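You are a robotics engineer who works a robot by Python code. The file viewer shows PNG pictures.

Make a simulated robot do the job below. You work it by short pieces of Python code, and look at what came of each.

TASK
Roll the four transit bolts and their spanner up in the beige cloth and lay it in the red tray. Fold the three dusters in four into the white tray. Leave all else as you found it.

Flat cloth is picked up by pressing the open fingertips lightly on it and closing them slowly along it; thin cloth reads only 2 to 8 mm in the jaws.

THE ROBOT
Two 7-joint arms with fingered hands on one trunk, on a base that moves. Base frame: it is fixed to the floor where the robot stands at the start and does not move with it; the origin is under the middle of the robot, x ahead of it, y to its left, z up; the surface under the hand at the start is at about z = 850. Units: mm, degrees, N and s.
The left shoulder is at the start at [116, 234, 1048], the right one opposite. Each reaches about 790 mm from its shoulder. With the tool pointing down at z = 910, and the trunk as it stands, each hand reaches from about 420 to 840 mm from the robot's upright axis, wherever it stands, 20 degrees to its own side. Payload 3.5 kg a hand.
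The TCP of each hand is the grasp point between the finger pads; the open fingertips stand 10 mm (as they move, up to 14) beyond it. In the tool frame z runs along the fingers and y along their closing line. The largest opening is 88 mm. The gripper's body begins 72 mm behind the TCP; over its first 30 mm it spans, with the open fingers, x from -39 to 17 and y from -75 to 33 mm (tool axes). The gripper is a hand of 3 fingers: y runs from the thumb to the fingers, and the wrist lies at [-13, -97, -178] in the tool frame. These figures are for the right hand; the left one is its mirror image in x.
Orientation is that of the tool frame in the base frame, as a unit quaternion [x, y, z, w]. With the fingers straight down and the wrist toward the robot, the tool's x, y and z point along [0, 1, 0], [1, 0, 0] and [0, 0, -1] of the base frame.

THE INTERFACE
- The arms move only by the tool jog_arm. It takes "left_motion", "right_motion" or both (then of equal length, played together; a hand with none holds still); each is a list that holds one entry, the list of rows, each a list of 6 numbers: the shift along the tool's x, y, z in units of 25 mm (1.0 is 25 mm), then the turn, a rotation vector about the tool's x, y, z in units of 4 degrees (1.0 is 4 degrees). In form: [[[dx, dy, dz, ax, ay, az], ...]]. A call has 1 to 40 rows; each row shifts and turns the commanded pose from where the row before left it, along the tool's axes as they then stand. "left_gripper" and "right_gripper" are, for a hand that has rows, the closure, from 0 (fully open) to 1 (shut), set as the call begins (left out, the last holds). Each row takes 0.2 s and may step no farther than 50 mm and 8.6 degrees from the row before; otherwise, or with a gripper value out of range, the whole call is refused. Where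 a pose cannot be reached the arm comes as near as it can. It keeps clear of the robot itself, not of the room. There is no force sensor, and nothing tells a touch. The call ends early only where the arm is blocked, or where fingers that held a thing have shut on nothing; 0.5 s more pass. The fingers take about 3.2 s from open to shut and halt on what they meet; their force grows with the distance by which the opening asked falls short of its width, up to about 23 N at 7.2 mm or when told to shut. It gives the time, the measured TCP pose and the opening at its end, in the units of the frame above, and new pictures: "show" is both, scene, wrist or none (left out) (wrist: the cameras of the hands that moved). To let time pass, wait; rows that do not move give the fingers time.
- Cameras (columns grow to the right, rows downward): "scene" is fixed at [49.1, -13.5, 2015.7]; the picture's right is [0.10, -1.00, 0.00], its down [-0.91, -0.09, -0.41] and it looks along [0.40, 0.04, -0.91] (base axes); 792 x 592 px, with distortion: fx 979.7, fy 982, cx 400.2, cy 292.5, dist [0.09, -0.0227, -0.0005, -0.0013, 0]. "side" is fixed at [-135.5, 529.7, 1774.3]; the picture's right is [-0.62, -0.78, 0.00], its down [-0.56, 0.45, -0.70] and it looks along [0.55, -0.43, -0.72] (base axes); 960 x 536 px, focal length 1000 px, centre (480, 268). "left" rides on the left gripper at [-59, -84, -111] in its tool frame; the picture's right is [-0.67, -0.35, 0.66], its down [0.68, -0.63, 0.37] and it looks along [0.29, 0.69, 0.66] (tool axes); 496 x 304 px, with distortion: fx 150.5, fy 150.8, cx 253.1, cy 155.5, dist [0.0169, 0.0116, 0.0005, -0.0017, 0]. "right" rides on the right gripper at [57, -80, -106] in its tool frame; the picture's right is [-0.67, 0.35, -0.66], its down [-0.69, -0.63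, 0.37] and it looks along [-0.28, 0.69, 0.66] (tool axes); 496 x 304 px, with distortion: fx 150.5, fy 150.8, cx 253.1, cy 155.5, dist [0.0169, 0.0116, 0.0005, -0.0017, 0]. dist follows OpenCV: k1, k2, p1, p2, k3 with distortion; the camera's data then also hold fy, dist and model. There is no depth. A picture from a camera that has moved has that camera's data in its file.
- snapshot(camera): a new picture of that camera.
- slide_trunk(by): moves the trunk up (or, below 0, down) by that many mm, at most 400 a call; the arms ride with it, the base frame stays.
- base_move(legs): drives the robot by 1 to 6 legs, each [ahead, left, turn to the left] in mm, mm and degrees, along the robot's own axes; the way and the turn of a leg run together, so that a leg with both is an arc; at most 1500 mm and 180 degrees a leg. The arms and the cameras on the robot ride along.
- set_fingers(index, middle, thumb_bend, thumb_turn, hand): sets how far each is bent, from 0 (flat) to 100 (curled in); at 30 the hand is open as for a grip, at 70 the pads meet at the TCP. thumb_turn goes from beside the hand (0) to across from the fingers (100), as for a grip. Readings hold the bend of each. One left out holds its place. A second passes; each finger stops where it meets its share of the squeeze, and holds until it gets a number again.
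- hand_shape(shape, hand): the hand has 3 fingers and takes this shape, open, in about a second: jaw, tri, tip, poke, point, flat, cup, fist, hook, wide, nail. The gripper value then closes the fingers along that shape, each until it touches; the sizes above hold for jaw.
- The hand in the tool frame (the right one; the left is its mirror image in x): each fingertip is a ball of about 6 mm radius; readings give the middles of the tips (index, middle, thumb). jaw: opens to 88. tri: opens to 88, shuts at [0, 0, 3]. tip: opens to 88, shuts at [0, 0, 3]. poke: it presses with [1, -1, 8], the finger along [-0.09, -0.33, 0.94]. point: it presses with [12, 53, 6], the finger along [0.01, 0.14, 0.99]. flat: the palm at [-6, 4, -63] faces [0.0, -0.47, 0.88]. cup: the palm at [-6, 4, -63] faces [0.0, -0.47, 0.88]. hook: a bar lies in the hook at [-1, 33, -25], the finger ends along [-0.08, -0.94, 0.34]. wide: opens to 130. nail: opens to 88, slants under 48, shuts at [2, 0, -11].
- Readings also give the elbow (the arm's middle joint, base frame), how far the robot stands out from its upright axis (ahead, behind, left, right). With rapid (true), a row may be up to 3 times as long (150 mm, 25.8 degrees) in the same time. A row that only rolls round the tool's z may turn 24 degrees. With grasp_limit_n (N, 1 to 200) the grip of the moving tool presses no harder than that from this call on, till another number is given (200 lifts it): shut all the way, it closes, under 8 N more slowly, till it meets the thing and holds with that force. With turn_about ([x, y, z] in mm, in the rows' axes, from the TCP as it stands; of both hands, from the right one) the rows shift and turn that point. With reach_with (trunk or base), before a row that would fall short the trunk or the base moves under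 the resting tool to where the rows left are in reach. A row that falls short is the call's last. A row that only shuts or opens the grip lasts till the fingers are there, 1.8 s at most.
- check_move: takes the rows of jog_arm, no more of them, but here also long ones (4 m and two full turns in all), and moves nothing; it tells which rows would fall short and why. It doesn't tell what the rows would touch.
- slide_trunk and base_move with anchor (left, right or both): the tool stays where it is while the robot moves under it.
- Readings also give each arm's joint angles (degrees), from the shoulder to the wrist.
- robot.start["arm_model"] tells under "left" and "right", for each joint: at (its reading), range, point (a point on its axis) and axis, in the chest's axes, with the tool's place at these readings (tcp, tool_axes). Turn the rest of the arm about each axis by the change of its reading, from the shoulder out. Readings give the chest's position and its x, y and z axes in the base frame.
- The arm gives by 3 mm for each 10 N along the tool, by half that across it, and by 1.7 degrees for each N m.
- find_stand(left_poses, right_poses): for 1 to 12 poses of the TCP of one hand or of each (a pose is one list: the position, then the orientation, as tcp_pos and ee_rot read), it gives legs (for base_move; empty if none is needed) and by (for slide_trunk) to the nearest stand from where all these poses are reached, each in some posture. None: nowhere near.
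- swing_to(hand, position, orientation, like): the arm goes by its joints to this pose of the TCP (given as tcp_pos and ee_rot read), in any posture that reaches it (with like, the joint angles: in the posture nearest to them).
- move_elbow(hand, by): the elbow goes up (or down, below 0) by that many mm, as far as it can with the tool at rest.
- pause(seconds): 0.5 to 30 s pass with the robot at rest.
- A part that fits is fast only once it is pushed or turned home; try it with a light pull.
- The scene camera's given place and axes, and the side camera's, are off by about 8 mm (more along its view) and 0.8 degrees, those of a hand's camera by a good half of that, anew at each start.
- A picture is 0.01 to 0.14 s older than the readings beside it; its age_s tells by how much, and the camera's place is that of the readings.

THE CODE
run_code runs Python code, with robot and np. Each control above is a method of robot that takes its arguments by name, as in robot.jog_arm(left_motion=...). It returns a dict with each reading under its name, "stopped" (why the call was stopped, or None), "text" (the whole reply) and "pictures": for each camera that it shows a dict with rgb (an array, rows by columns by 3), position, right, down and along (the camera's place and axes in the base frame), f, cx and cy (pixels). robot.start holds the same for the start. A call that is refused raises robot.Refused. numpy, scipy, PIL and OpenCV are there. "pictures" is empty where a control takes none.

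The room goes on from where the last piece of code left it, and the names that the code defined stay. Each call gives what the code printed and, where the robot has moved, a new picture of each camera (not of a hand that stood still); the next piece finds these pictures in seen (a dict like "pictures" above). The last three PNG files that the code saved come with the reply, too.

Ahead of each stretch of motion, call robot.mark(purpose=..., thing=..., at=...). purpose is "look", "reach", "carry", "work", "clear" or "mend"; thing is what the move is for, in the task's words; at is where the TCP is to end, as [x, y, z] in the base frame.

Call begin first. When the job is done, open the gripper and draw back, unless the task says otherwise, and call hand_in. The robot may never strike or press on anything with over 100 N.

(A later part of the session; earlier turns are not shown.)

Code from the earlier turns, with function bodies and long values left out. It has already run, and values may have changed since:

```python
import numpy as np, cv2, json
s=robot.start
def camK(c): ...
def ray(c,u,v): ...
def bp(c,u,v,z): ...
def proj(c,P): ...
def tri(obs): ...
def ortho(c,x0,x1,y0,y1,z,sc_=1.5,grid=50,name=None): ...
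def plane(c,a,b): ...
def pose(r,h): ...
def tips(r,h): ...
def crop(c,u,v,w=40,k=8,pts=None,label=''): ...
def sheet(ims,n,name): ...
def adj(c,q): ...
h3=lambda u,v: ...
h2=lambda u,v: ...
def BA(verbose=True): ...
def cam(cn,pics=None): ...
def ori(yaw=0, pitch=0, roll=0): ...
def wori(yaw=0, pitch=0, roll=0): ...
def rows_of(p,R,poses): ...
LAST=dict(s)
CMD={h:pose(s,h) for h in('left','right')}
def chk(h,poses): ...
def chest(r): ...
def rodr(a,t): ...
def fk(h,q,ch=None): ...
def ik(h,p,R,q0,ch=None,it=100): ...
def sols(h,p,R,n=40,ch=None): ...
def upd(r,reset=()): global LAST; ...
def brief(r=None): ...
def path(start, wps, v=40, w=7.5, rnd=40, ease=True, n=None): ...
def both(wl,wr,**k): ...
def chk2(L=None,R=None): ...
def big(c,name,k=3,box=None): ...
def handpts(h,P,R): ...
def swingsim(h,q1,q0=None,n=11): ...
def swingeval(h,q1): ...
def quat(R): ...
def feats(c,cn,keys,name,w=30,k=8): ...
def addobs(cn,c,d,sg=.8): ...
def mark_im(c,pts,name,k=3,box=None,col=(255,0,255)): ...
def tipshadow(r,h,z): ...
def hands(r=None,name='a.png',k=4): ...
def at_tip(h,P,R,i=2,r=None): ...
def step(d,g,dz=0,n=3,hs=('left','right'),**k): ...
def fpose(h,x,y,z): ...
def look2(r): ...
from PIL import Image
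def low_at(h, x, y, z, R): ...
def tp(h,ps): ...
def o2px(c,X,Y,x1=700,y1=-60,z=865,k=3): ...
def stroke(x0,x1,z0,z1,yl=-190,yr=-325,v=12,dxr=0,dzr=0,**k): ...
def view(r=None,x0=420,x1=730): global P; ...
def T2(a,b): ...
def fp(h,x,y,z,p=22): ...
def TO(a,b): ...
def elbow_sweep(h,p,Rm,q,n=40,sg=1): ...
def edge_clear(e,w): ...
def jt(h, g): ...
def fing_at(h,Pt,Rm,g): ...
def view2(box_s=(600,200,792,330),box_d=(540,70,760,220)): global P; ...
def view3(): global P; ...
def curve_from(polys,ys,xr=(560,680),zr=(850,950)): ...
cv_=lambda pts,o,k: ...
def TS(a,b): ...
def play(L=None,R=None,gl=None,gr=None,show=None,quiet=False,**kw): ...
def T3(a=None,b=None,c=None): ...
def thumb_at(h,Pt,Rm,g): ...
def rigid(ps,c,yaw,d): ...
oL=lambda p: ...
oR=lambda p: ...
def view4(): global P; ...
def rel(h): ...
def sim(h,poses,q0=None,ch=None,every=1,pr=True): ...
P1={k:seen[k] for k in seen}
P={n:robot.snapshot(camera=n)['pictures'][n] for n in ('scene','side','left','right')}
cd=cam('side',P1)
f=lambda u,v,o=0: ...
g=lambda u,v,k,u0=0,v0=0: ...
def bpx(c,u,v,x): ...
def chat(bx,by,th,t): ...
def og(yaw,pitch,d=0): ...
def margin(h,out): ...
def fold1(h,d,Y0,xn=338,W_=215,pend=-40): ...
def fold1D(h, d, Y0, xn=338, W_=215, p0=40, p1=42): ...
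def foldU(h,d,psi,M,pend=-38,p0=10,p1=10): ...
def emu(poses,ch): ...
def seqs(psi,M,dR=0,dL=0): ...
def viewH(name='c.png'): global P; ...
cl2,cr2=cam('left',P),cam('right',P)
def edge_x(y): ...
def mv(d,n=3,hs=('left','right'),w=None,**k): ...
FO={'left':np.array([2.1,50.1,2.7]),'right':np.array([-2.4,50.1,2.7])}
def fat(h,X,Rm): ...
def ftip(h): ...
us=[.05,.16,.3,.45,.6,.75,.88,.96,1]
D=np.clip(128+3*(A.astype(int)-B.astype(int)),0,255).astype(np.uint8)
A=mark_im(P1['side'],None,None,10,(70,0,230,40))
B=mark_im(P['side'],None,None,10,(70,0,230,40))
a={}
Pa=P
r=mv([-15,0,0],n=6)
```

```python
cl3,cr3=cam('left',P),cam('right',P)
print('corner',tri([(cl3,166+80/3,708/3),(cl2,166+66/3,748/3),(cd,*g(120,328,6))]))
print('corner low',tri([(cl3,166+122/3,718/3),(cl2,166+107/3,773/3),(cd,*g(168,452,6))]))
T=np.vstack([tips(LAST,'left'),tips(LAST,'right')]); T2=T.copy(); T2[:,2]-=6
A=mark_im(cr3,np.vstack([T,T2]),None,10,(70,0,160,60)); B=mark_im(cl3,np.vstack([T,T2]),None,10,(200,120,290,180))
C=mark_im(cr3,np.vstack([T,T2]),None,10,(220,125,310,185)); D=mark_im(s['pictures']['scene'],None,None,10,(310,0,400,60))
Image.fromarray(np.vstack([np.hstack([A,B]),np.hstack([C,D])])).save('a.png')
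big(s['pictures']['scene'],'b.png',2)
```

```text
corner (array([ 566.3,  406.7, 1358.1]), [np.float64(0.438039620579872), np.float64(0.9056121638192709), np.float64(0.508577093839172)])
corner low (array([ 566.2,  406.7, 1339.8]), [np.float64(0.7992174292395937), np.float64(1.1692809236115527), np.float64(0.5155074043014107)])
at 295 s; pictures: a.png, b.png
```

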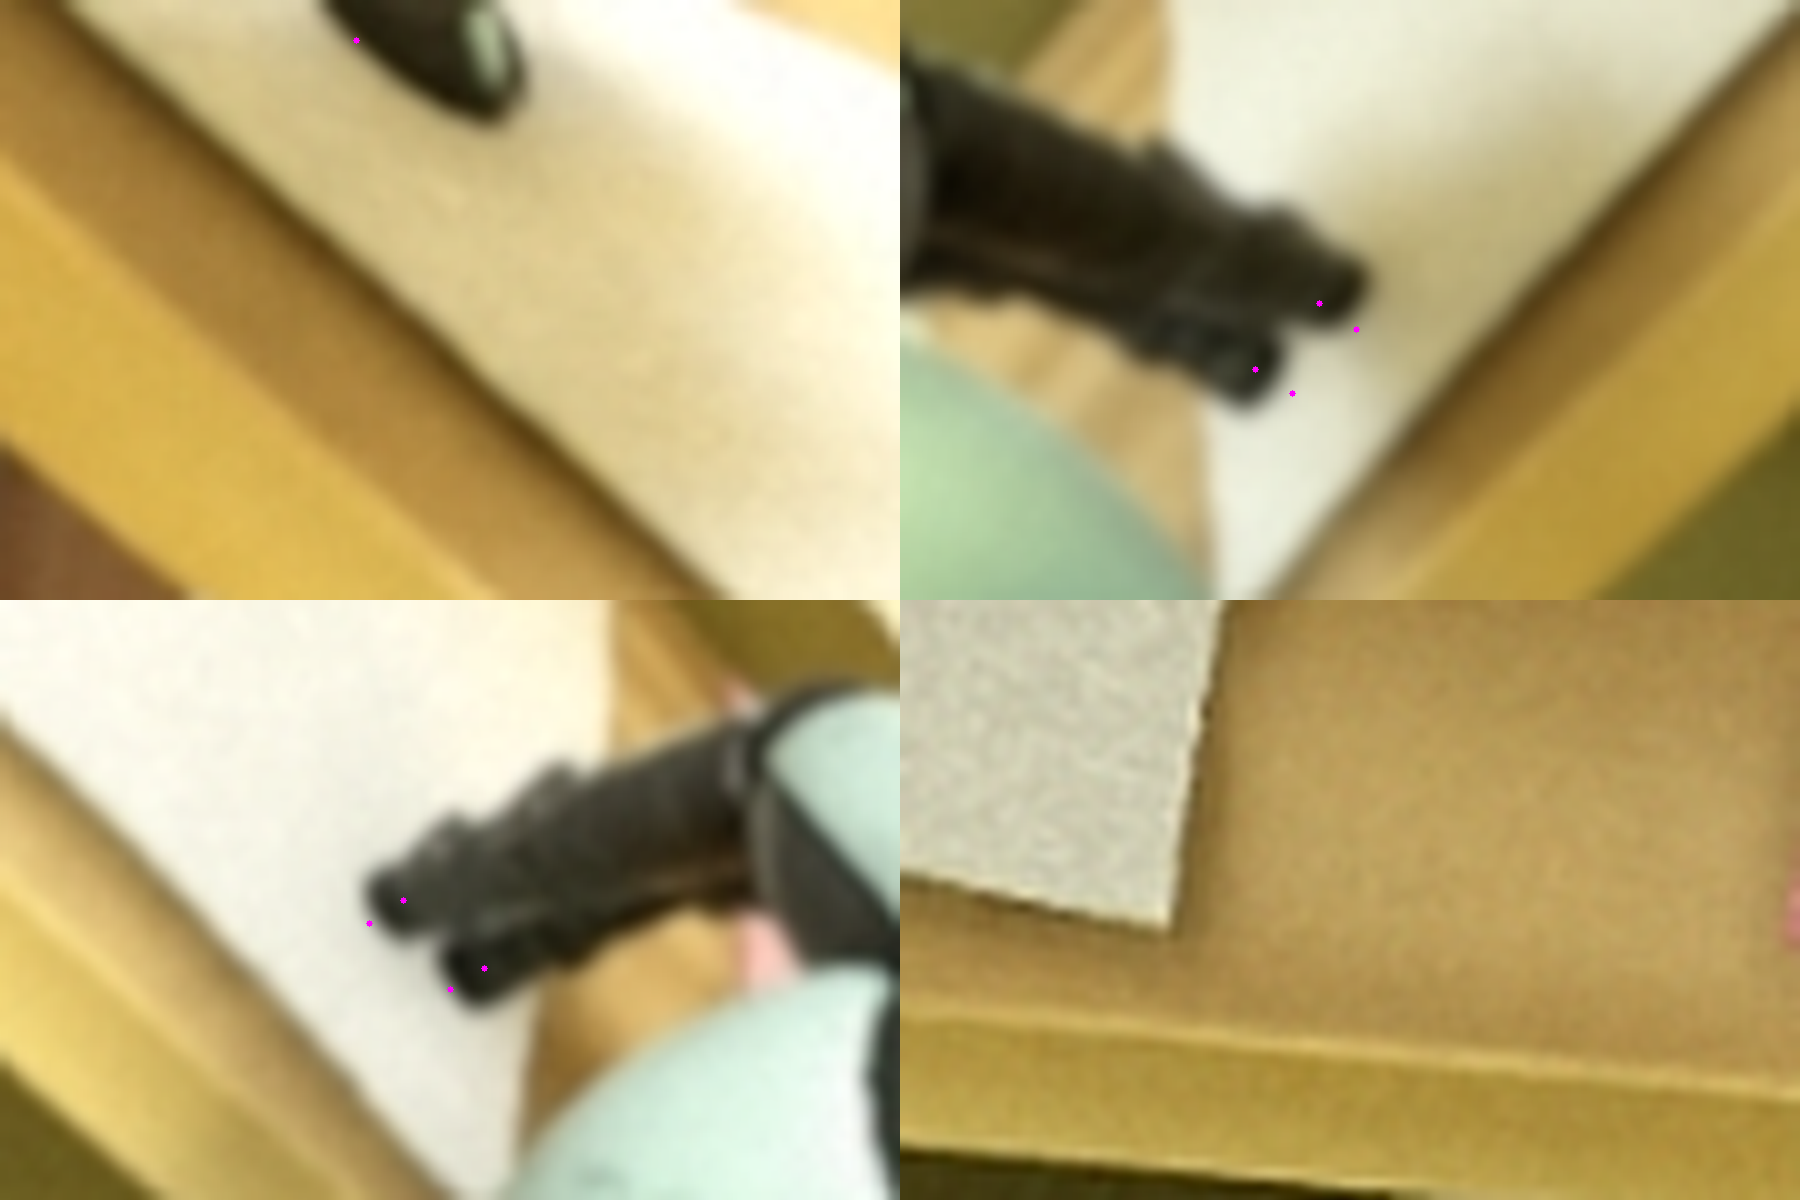

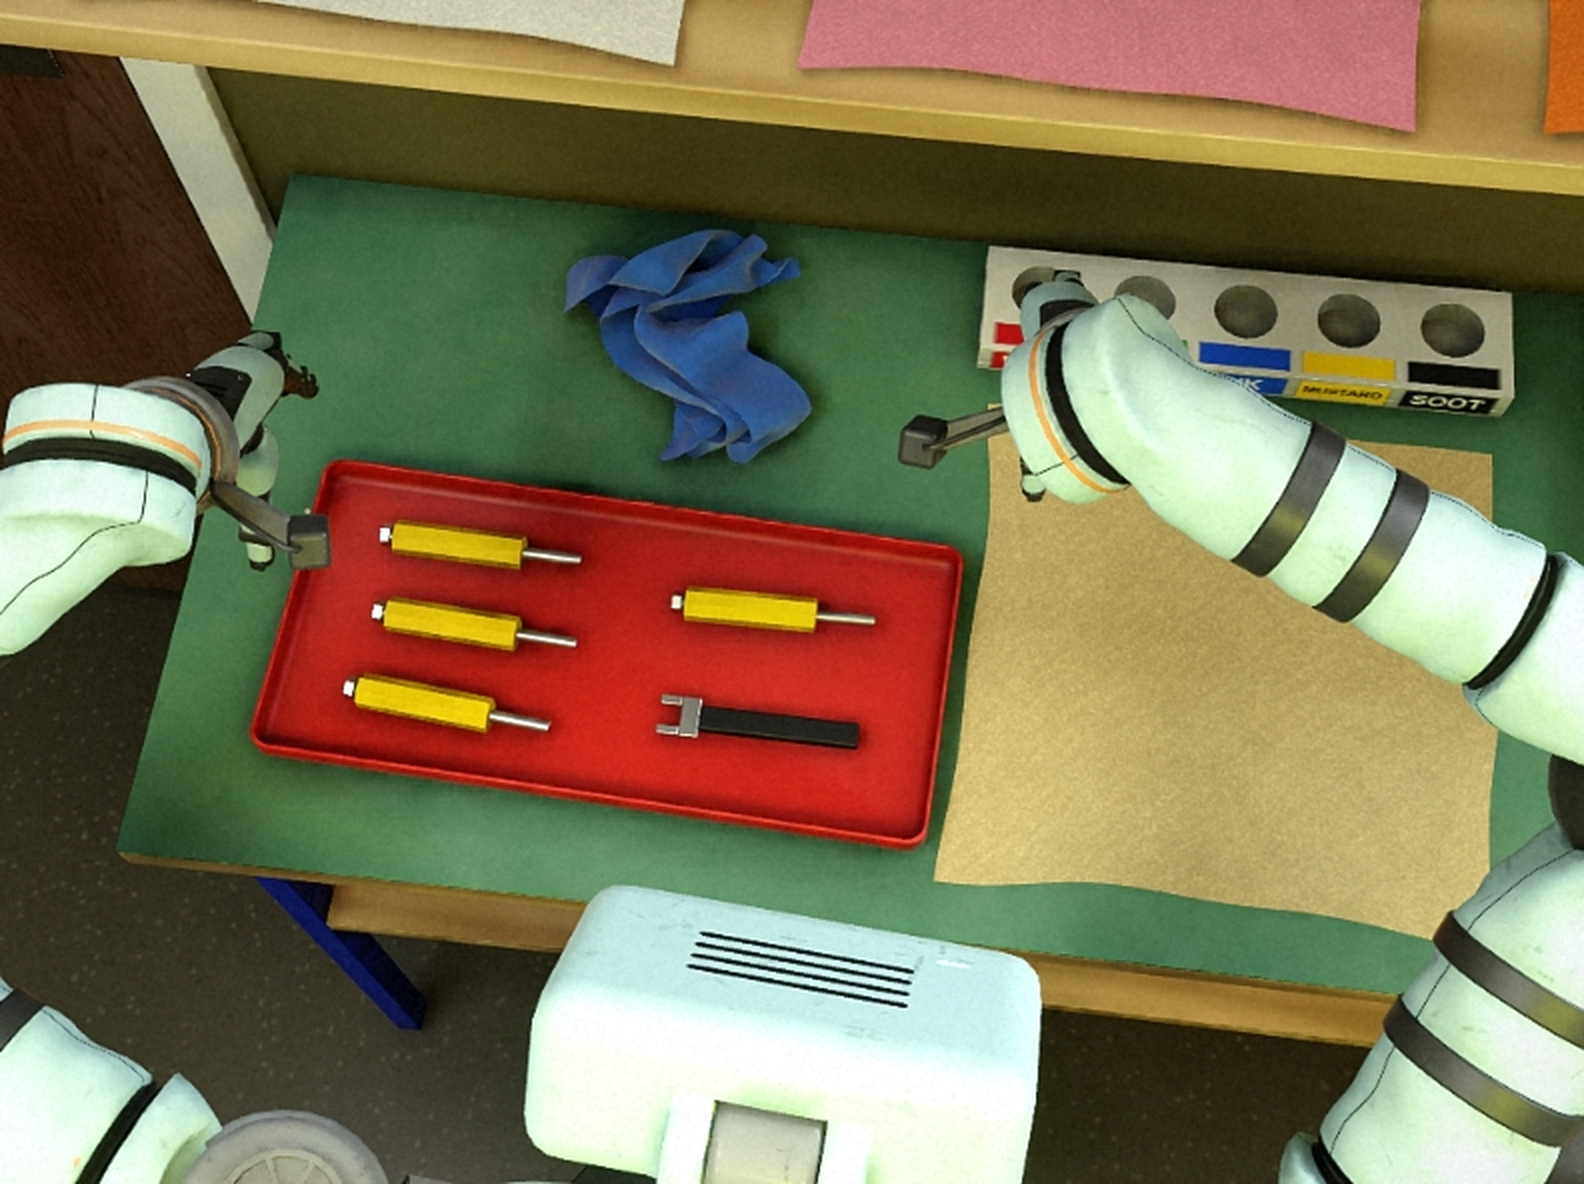

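```python
Pa=P
r=mv([0,0,4.2],n=6,gl=0.38,gr=0.38)
viewH(); Image.fromarray(np.vstack([mark_im(Pa['scene'],None,None,4,(0,0,420,100)),mark_im(P['scene'],None,None,4,(0,0,420,100))])).save('a.png')
```

```text
t 299.7 stopped None base [-12.8, 153.2, 0.0] chest [-26.1, 154.8, 1244.4]
  left [ 557.9  305.4 1361.8] err [ 0.5 -0.2  4.4] 1.1 w 56.9 q [108, 58, -63, 87, 103, -98, 81] el [265.0, 532.0, 1393.0]
  right [ 551.4  102.1 1362.2] err [ 0.8 -0.5  4.8] 0.8 w 54.3 q [125, 46, -83, 80, 107, -94, 94] el [265.0, -142.0, 1449.0]
left [[591.6, 299.0, 1364.7], [592.1, 312.5, 1366.3], [525.7, 306.8, 1350.6]] [45.0, 45.0, 44.0, 99.0]
right [[584.0, 105.5, 1364.9], [584.0, 91.7, 1366.9], [519.1, 104.1, 1353.1]] [46.0, 45.0, 46.0, 99.0]
at 300 s; pictures: scene, right, left, side, c.png, a.png
```

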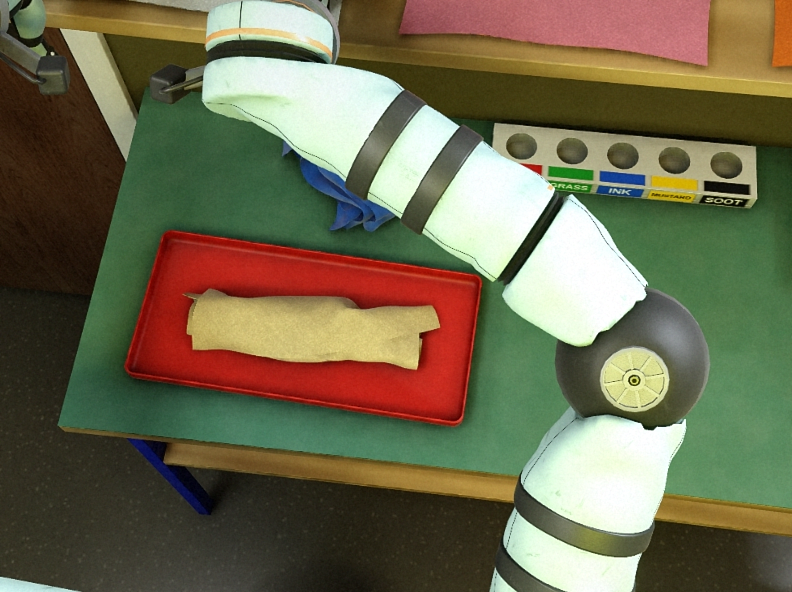

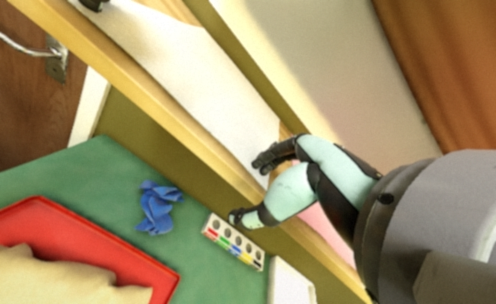

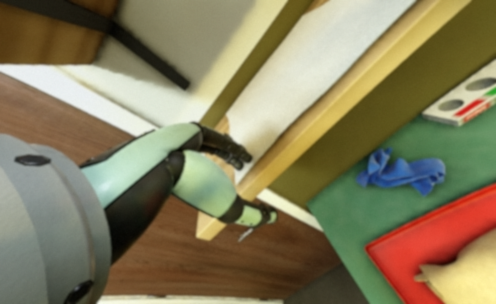

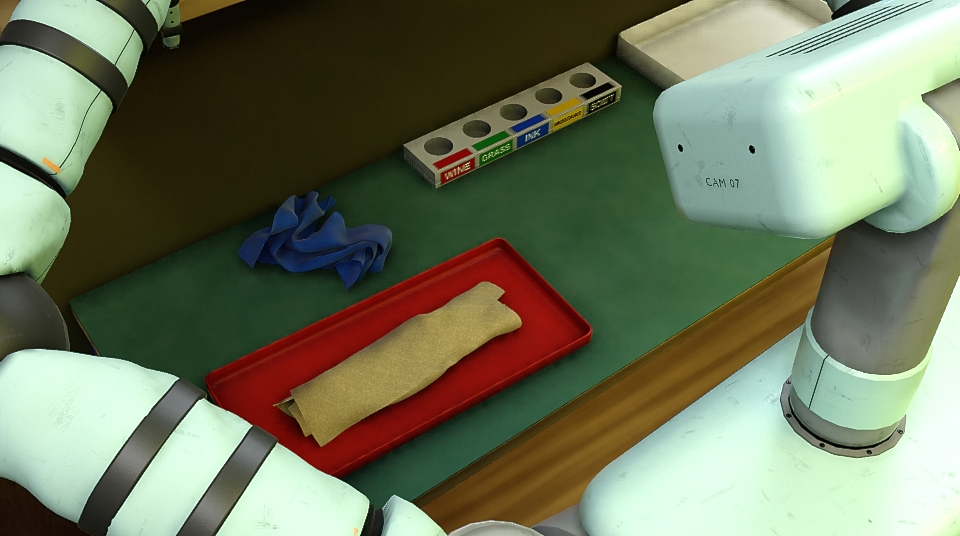

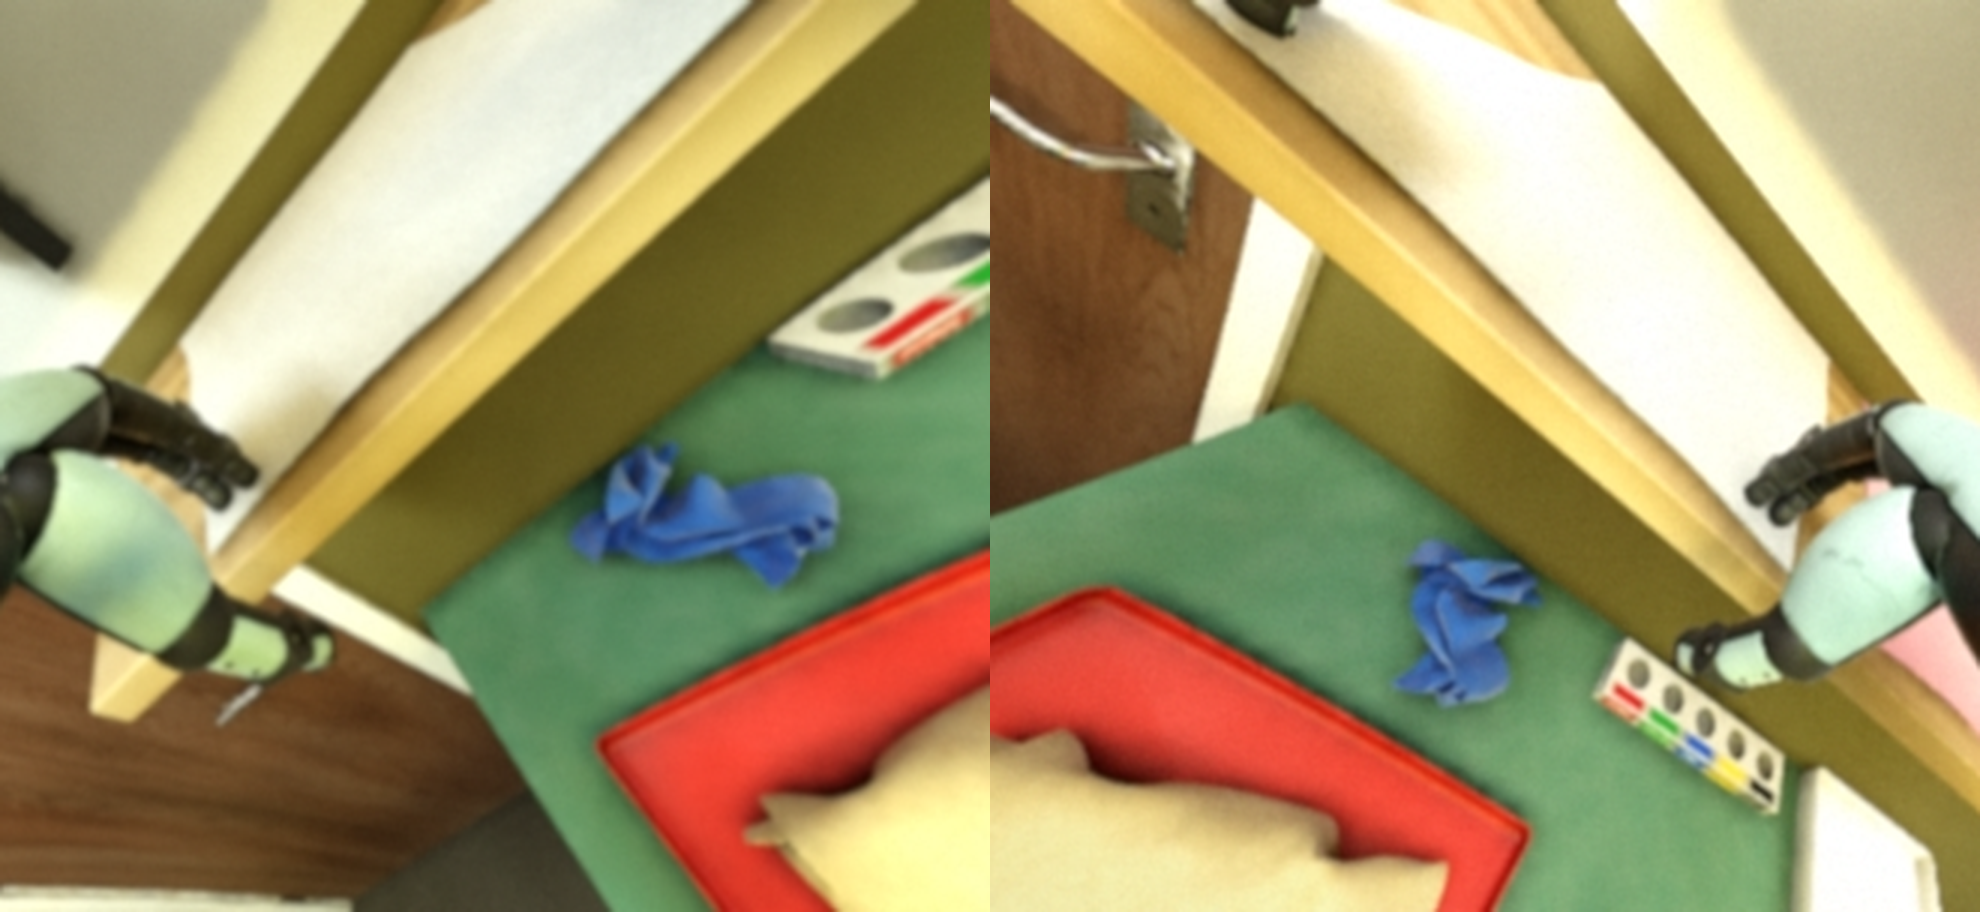

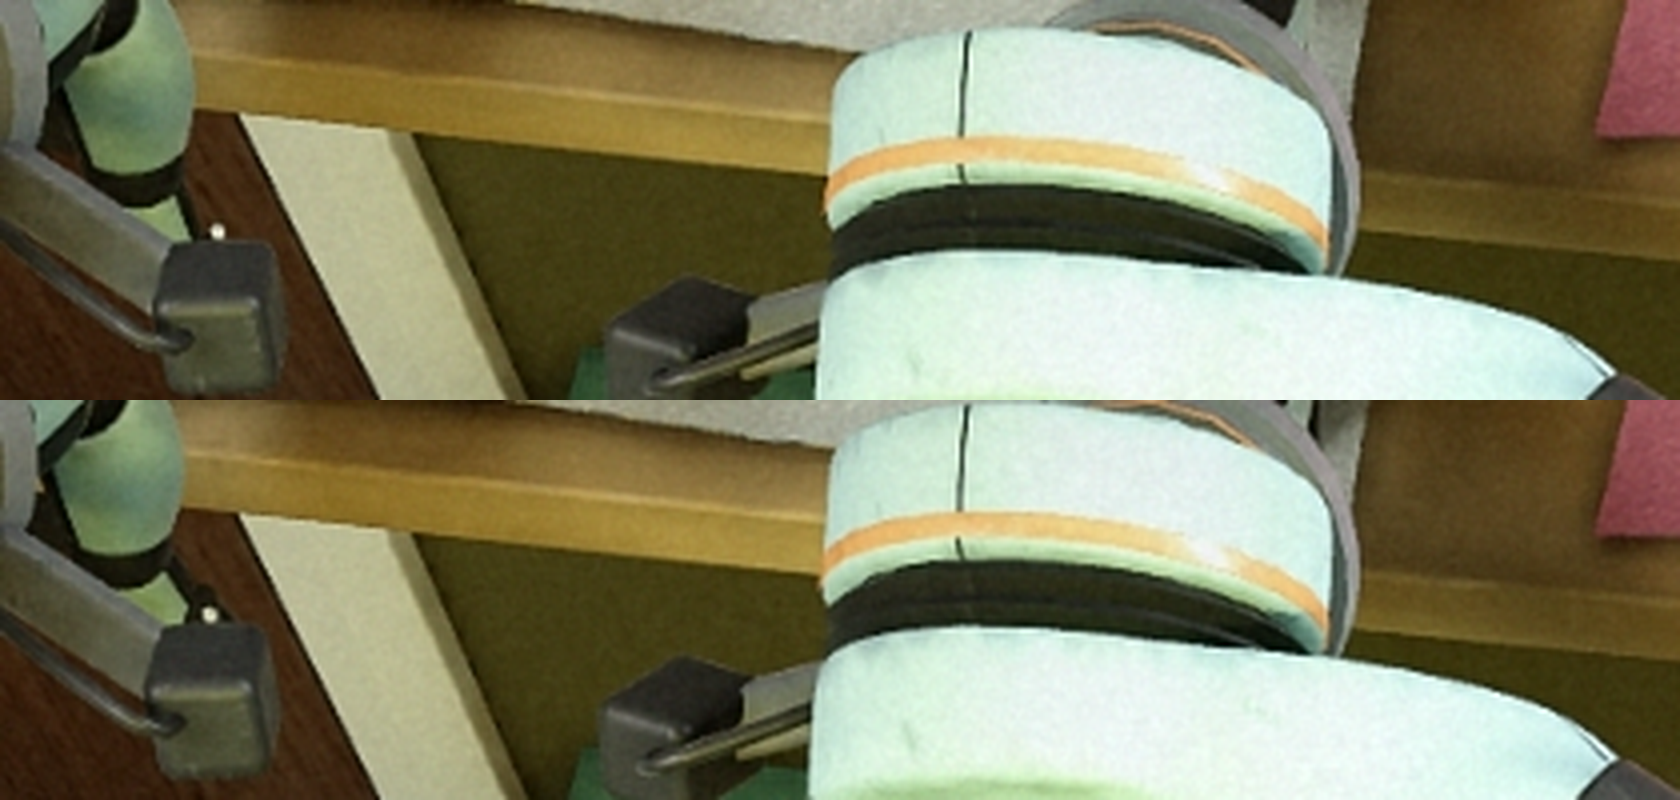

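```python
robot.mark(purpose="mend",thing="slide the white duster over the shelf edge",at=[620,202,1368])
def tto(h): return np.array(LAST[h+'_fingertips'][2])
def tat(h,X,Rm,o=None): return (np.array(X,float)-Rm@(tto(h) if o is None else o),Rm)
a={}
for h,x,y in(('left',620,305),('right',610,100)):
    Rm=ori(-2.5,9,0); p=CMD[h][0]
    a[h]=path(CMD[h],[(p+[0,0,32],CMD[h][1]),tat(h,[x,y,1381],Rm),tat(h,[x,y,1362],Rm)],v=20,rnd=8,n=11)
    o=sim(h,a[h],pr=False); print(h,[ (k[2][5].round(0).tolist()) for k in o][5:])
print(chk2(a['left'],a['right'])); r=play(a['left'],a['right'])
for h in ('left','right'): print(tips(r,h).round(1).tolist(), r[h+'_bend'])
viewH('b.png'); Pa=P
r=mv([-26,0,0],n=8)
viewH(); Image.fromarray(np.vstack([mark_im(Pa['scene'],None,None,4,(0,0,420,100)),mark_im(P['scene'],None,None,4,(0,0,420,100))])).save('a.png')
```

```text
left [[483.0, 323.0, 1547.0], [499.0, 322.0, 1548.0], [515.0, 322.0, 1549.0], [529.0, 322.0, 1547.0], [530.0, 322.0, 1537.0], [530.0, 322.0, 1531.0]]
right [[473.0, 93.0, 1546.0], [489.0, 92.0, 1547.0], [505.0, 91.0, 1548.0], [518.0, 91.0, 1545.0], [519.0, 90.0, 1535.0], [519.0, 90.0, 1529.0]]
every row is in reach
t 302.4 stopped None base [-12.8, 153.2, 0.0] chest [-27.5, 155.2, 1244.6]
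  left [ 651.3  304.  1375.2] err [-1.6  0.3  4.3] 0.3 w 53.8 q [112, 38, -61, 43, 100, -93, 55] el [302.0, 432.0, 1396.0]
  right [ 640.7   97.8 1374.6] err [-2.2 -0.1  5.7] 0.5 w 50.2 q [121, 26, -77, 34, 108, -91, 65] el [293.0, -48.0, 1418.0]
[[685.1, 297.7, 1375.9], [684.6, 311.9, 1376.6], [619.6, 305.6, 1366.4]] [45.0, 45.0, 46.0, 100.0]
[[673.9, 101.6, 1376.5], [672.4, 87.7, 1377.1], [610.8, 101.1, 1368.0]] [46.0, 46.0, 49.0, 99.0]
t 304.5 stopped None base [-12.8, 153.2, 0.0] chest [-27.0, 154.9, 1243.9]
  left [ 626.1  303.4 1375. ] err [-0.8 -0.3  4.1] 0.3 w 57.7 q [111, 44, -63, 56, 103, -96, 63] el [293.0, 463.0, 1398.0]
  right [ 615.7   97.4 1375. ] err [-1.2 -0.5  6.1] 0.6 w 58.8 q [122, 33, -80, 49, 110, -93, 74] el [287.0, -82.0, 1430.0]
left [[659.9, 297.1, 1375.5], [659.4, 311.3, 1376.1], [590.6, 305.3, 1367.8]] [45.0, 45.0, 41.0, 99.0]
right [[648.9, 101.1, 1376.7], [648.4, 86.8, 1375.7], [576.7, 98.7, 1367.2]] [46.0, 45.0, 38.0, 100.0]
at 304 s; pictures: scene, right, left, side, b.png, c.png, a.png
```

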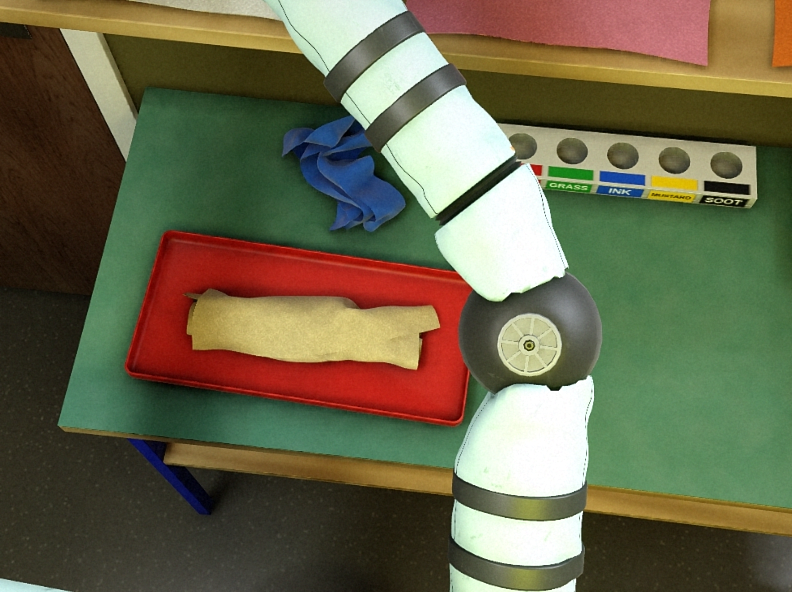

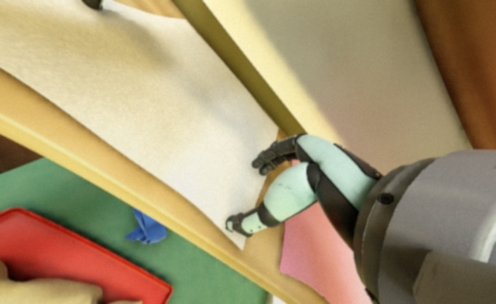

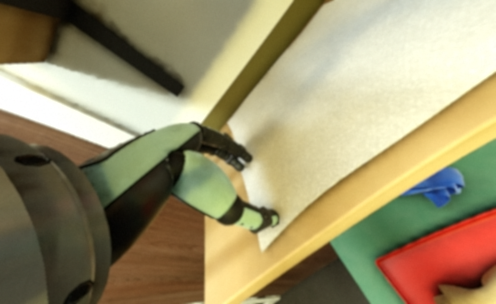

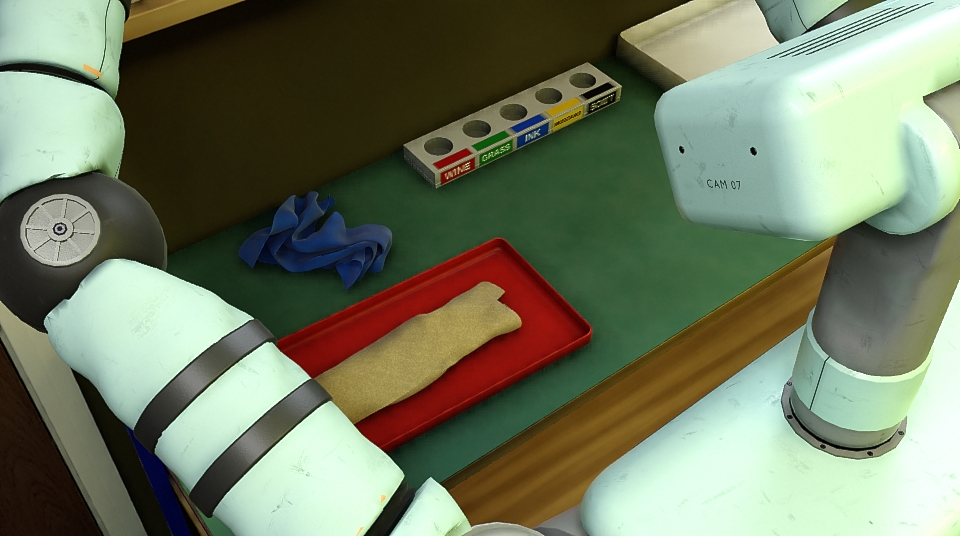

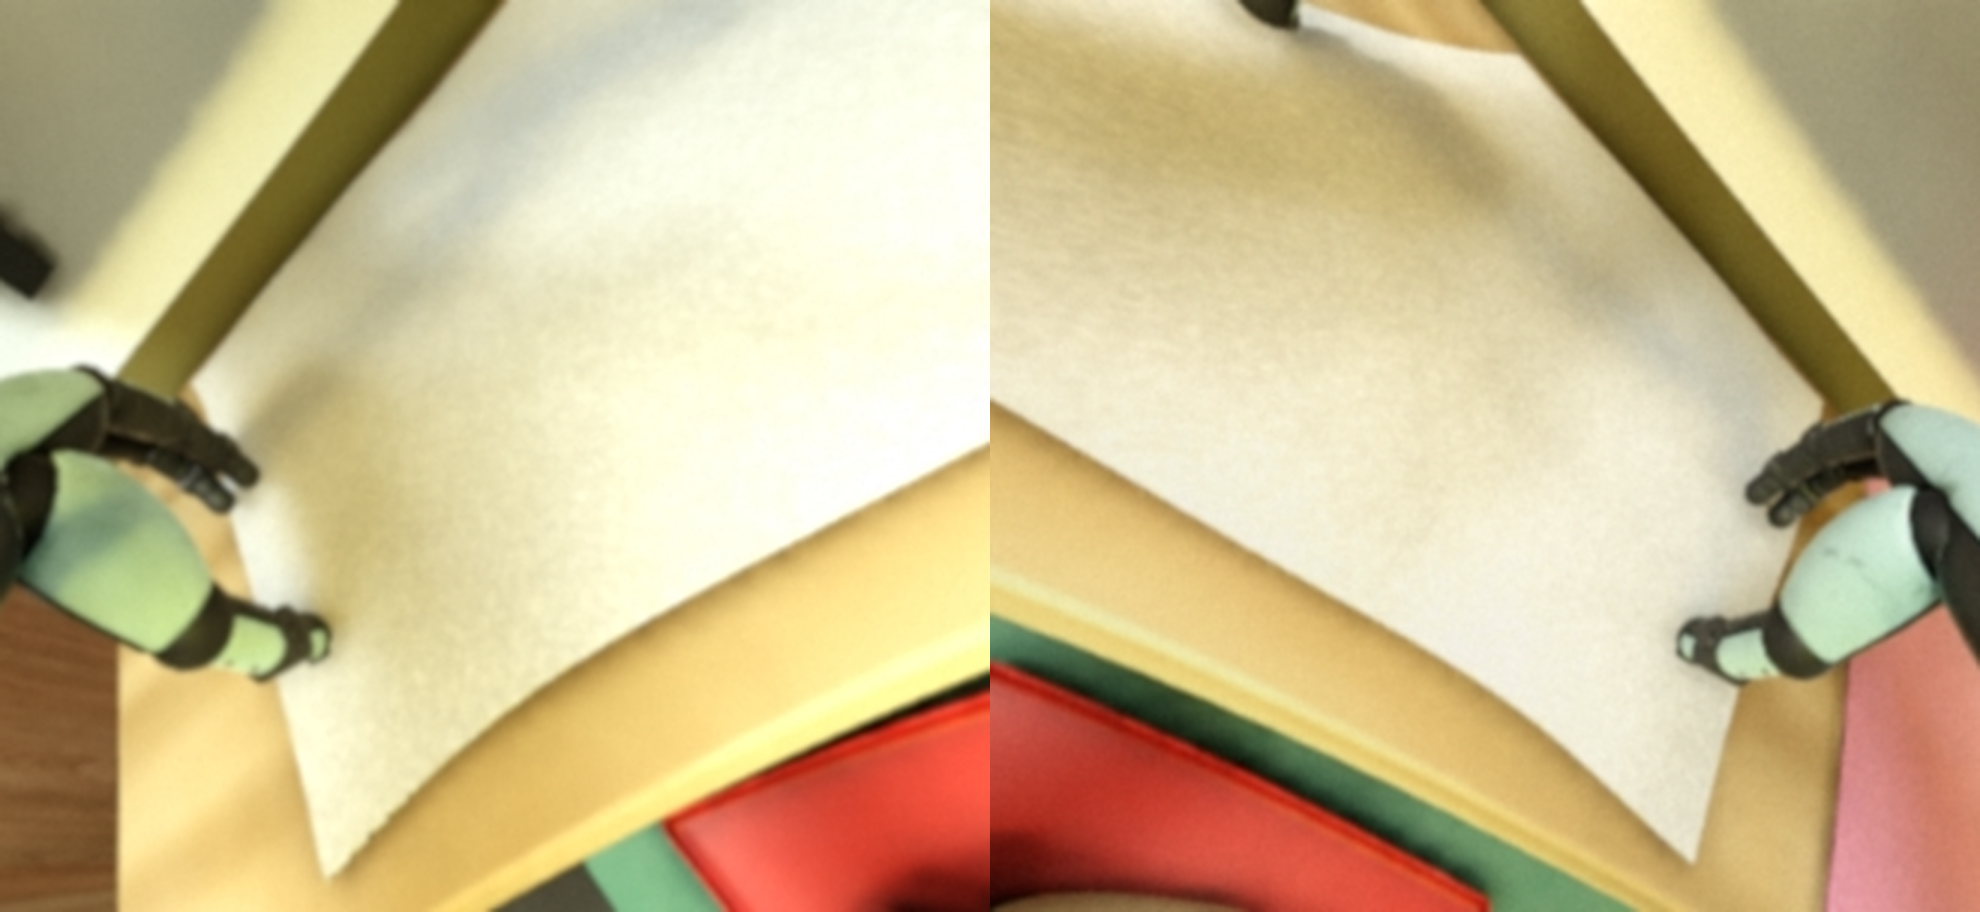

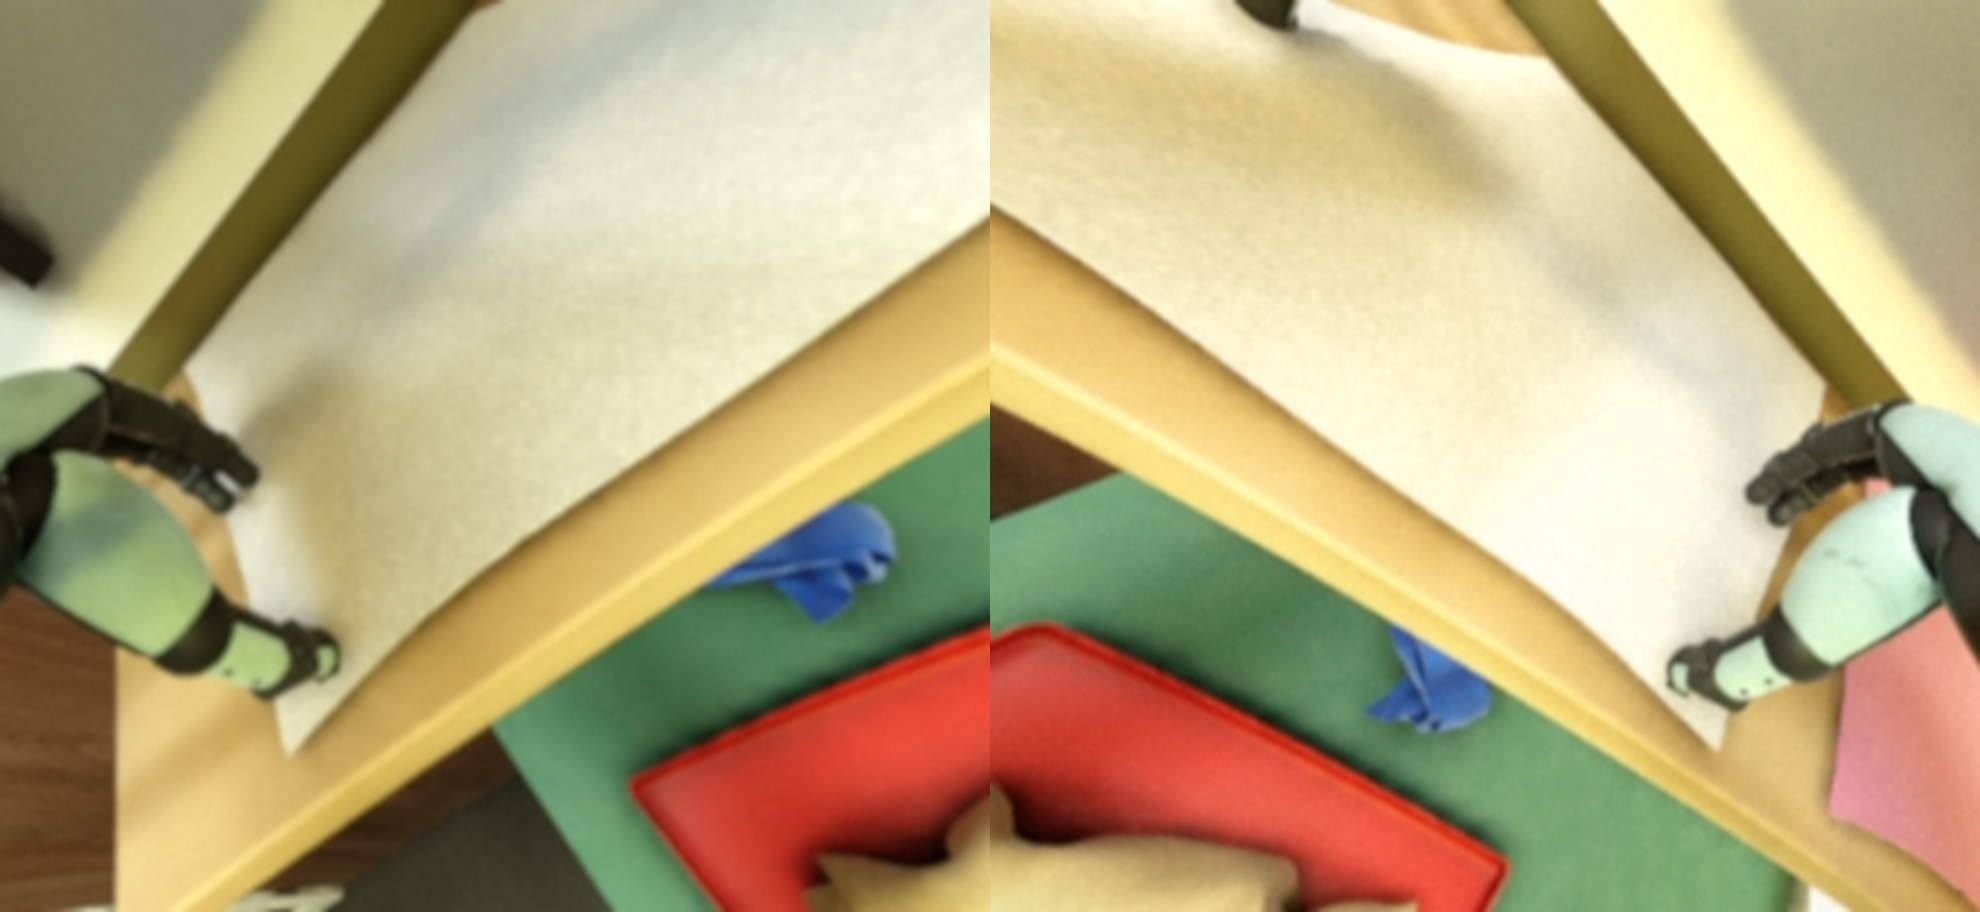

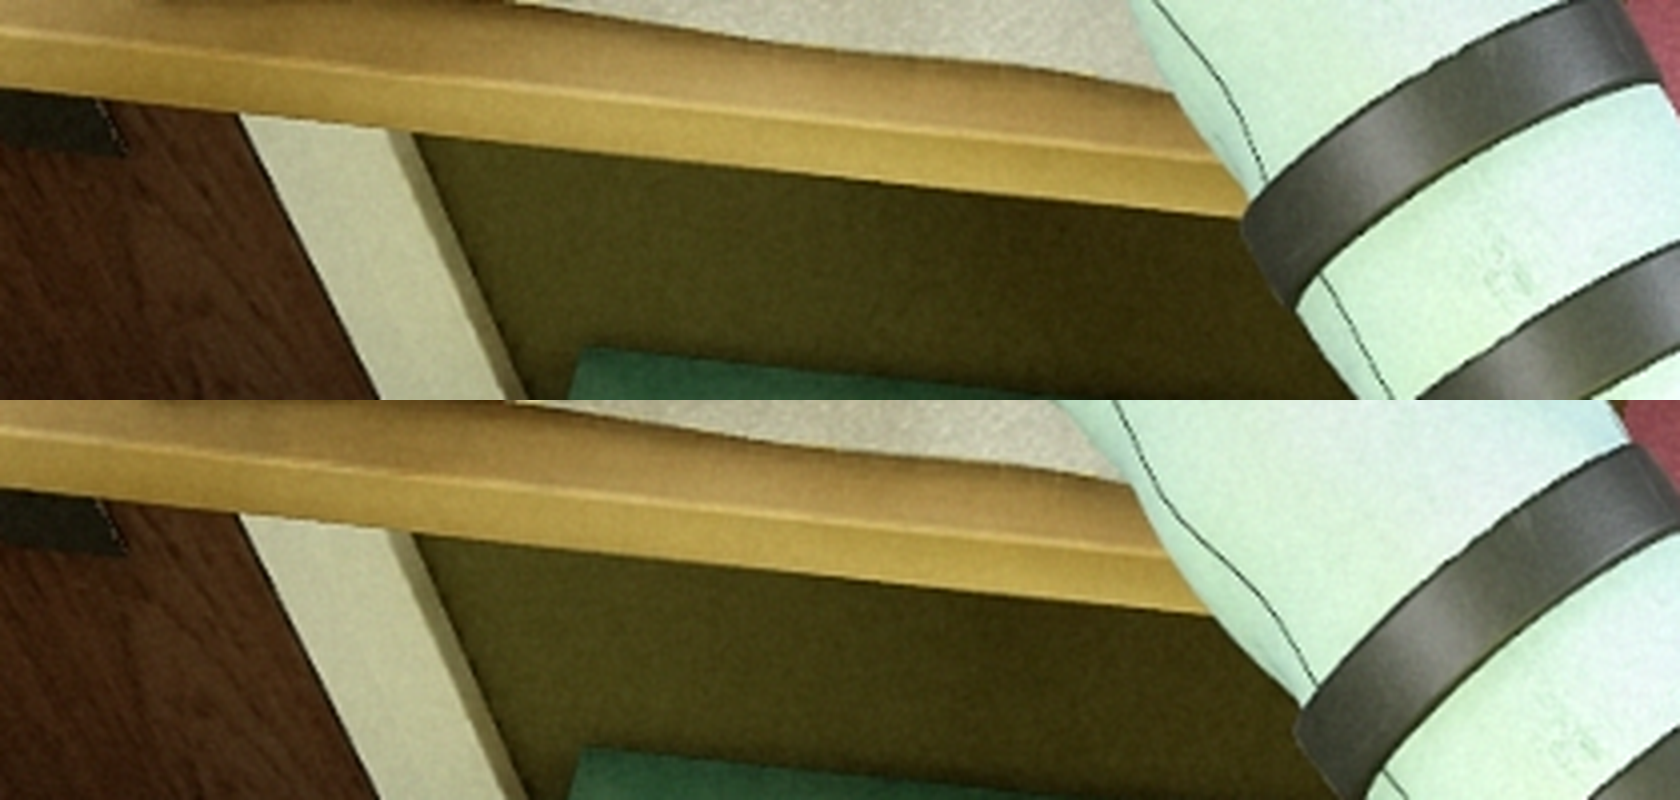

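```python
robot.mark(purpose="reach",thing="pinch the white duster's near corners",at=[640,202,1366])
a={}
for h,x,y in(('left',591,305),('right',580,99.5)):
    Rm=ori(-2.5,0,0); o=np.array([0,-34.5,2.5])
    a[h]=path(CMD[h],[tat(h,[x,y,1363.5],Rm,o)],n=4)
    print(sim(h,a[h],pr=False)[-1][2][5].round(0))
print(chk2(a['left'],a['right'])); r=play(a['left'],a['right'])
for h in ('left','right'): print(tips(r,h).round(1).tolist(), r[h+'_bend'])
r=step(7,0.53,n=4); r=step(7,0.68,n=4)
viewH()
```

```text
[ 529.  320. 1544.]
[ 517.   89. 1544.]
every row is in reach
t 305.8 stopped None base [-12.8, 153.2, 0.0] chest [-26.7, 154.9, 1243.9]
  left [ 625.5  303.1 1369.4] err [ 0.  -0.4  3.4] 0.4 w 55.4 q [114, 37, -63, 39, 110, -104, 57] el [299.0, 421.0, 1405.0]
  right [ 614.3   97.6 1369.8] err [-0.2 -0.4  3.8] 0.5 w 52.5 q [122, 25, -78, 31, 118, -101, 66] el [289.0, -40.0, 1423.0]
[[659.0, 296.8, 1364.8], [658.8, 310.9, 1366.4], [590.0, 304.7, 1366.9]] [45.0, 46.0, 45.0, 99.0]
[[647.4, 101.4, 1366.9], [648.1, 87.4, 1366.8], [581.3, 99.7, 1366.8]] [46.0, 45.0, 47.0, 99.0]
STOPPED stopped in row 4 (left hand): the held thing left the tool; the commanded pose is now the measured one time_s: 308.0
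left_tcp_pos: [633.6, 304.0, 1370.0]
left_ee_rot: [0.723, 0.691, 0.001, 0.002]
left_gripper_width: 43.4
left_shape: jaw
left_bend: [51.0, 49.0, 51.0, 100.0]
left_fingertips: [[-4.7, 27.5, 3.4], [8.3, 29.1, 2.8], [0.2, -28.2, 1.8]]
left_joint angles: [115.3, 34.1, -62.3, 32.8, 109.1, -103.0, 53.1]
left_elbow: [299.0, 406.0, 1406.0]
right_tcp_pos: [622.2, 98.7, 1370.5]
right_ee_rot: [0.722, 0.692, 0.004, 0.003]
right_gripper_width: 44.5
right_shape: jaw
right_bend: [51.0, 49.0, 49.0, 100.0]
right_fingertips: [[4.7, 27.5, 3.1], [-9.3, 27.6, 3.7], [0.0, -29.9, 3.4]]
right_joint angle
t 308.0 stopped stopped in row 4 (left hand): the held thing left the tool; the commanded pose is now the measured one base [-12.8, 153.2, 0.0] chest [-25.6, 155.3, 1243.8]
  left [ 633.6  304.  1370. ] err [1.1 0.8 4. ] 0.3 w 43.4 q [115, 34, -62, 33, 109, -103, 53] el [299.0, 406.0, 1406.0]
  right [ 622.2   98.7 1370.5] err [0.7 1.  4.5] 0.6 w 44.5 q [123, 21, -77, 22, 117, -100, 61] el [287.0, -17.0, 1419.0]
Traceback (most recent call last):
  File "code141", line 9, in <module>
    r=step(7,0.53,n=4); r=step(7,0.68,n=4)
  File "code48", line 10, in step
    r=play(a.get('left'),a.get('right'),gl=g,gr=g,**k)
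  File "code97", line 4, in play
    r=_play(L,R,gl,gr,show,quiet,**kw)
  File "code11", line 33, in play
    raise RuntimeError('stopped')
RuntimeError: stopped
at 308 s; pictures: scene, right, left, side
```

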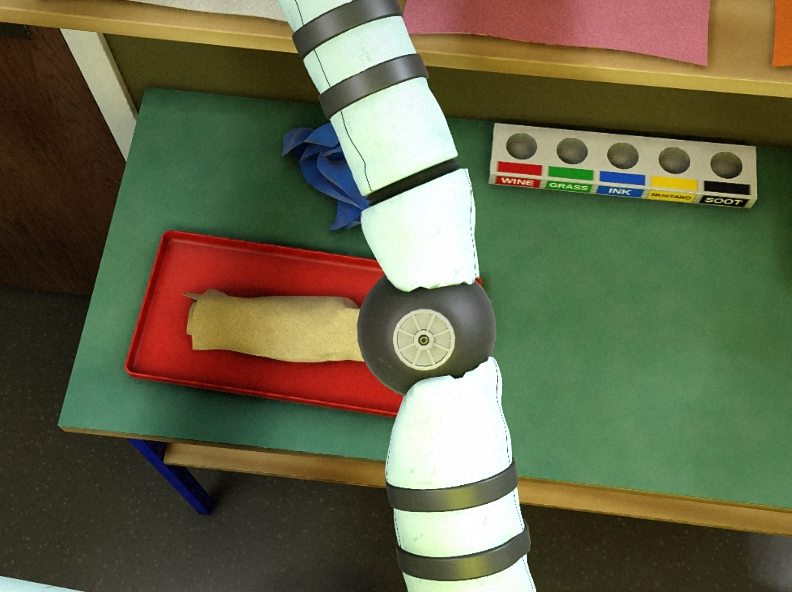

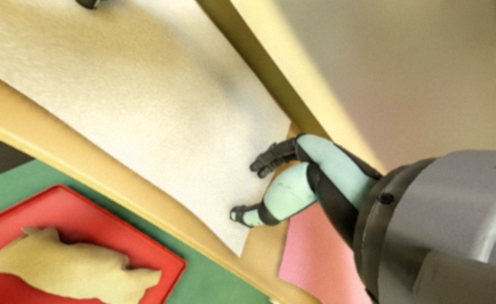

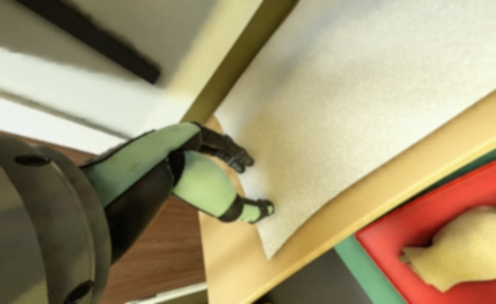

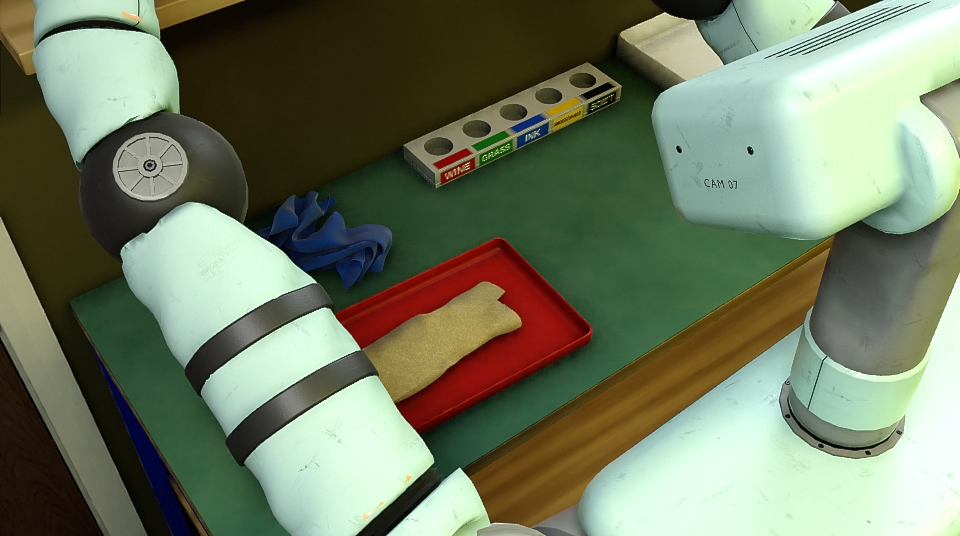

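```python
viewH()
A=ortho(cam('left',P),540,720,150,360,1361,sc_=4,grid=20); B=ortho(cam('right',P),540,720,30,240,1361,sc_=4,grid=20)
Image.fromarray(np.hstack([A,B])).save('a.png')
for h in ('left','right'): print(tips(LAST,h).round(1).tolist())
```

```text
[[660.9, 298.1, 1366.7], [663.1, 311.0, 1367.3], [605.4, 305.5, 1368.1]]
[[649.9, 102.2, 1367.7], [649.4, 88.2, 1367.1], [592.4, 100.0, 1366.8]]
at 308 s; pictures: c.png, a.png
```

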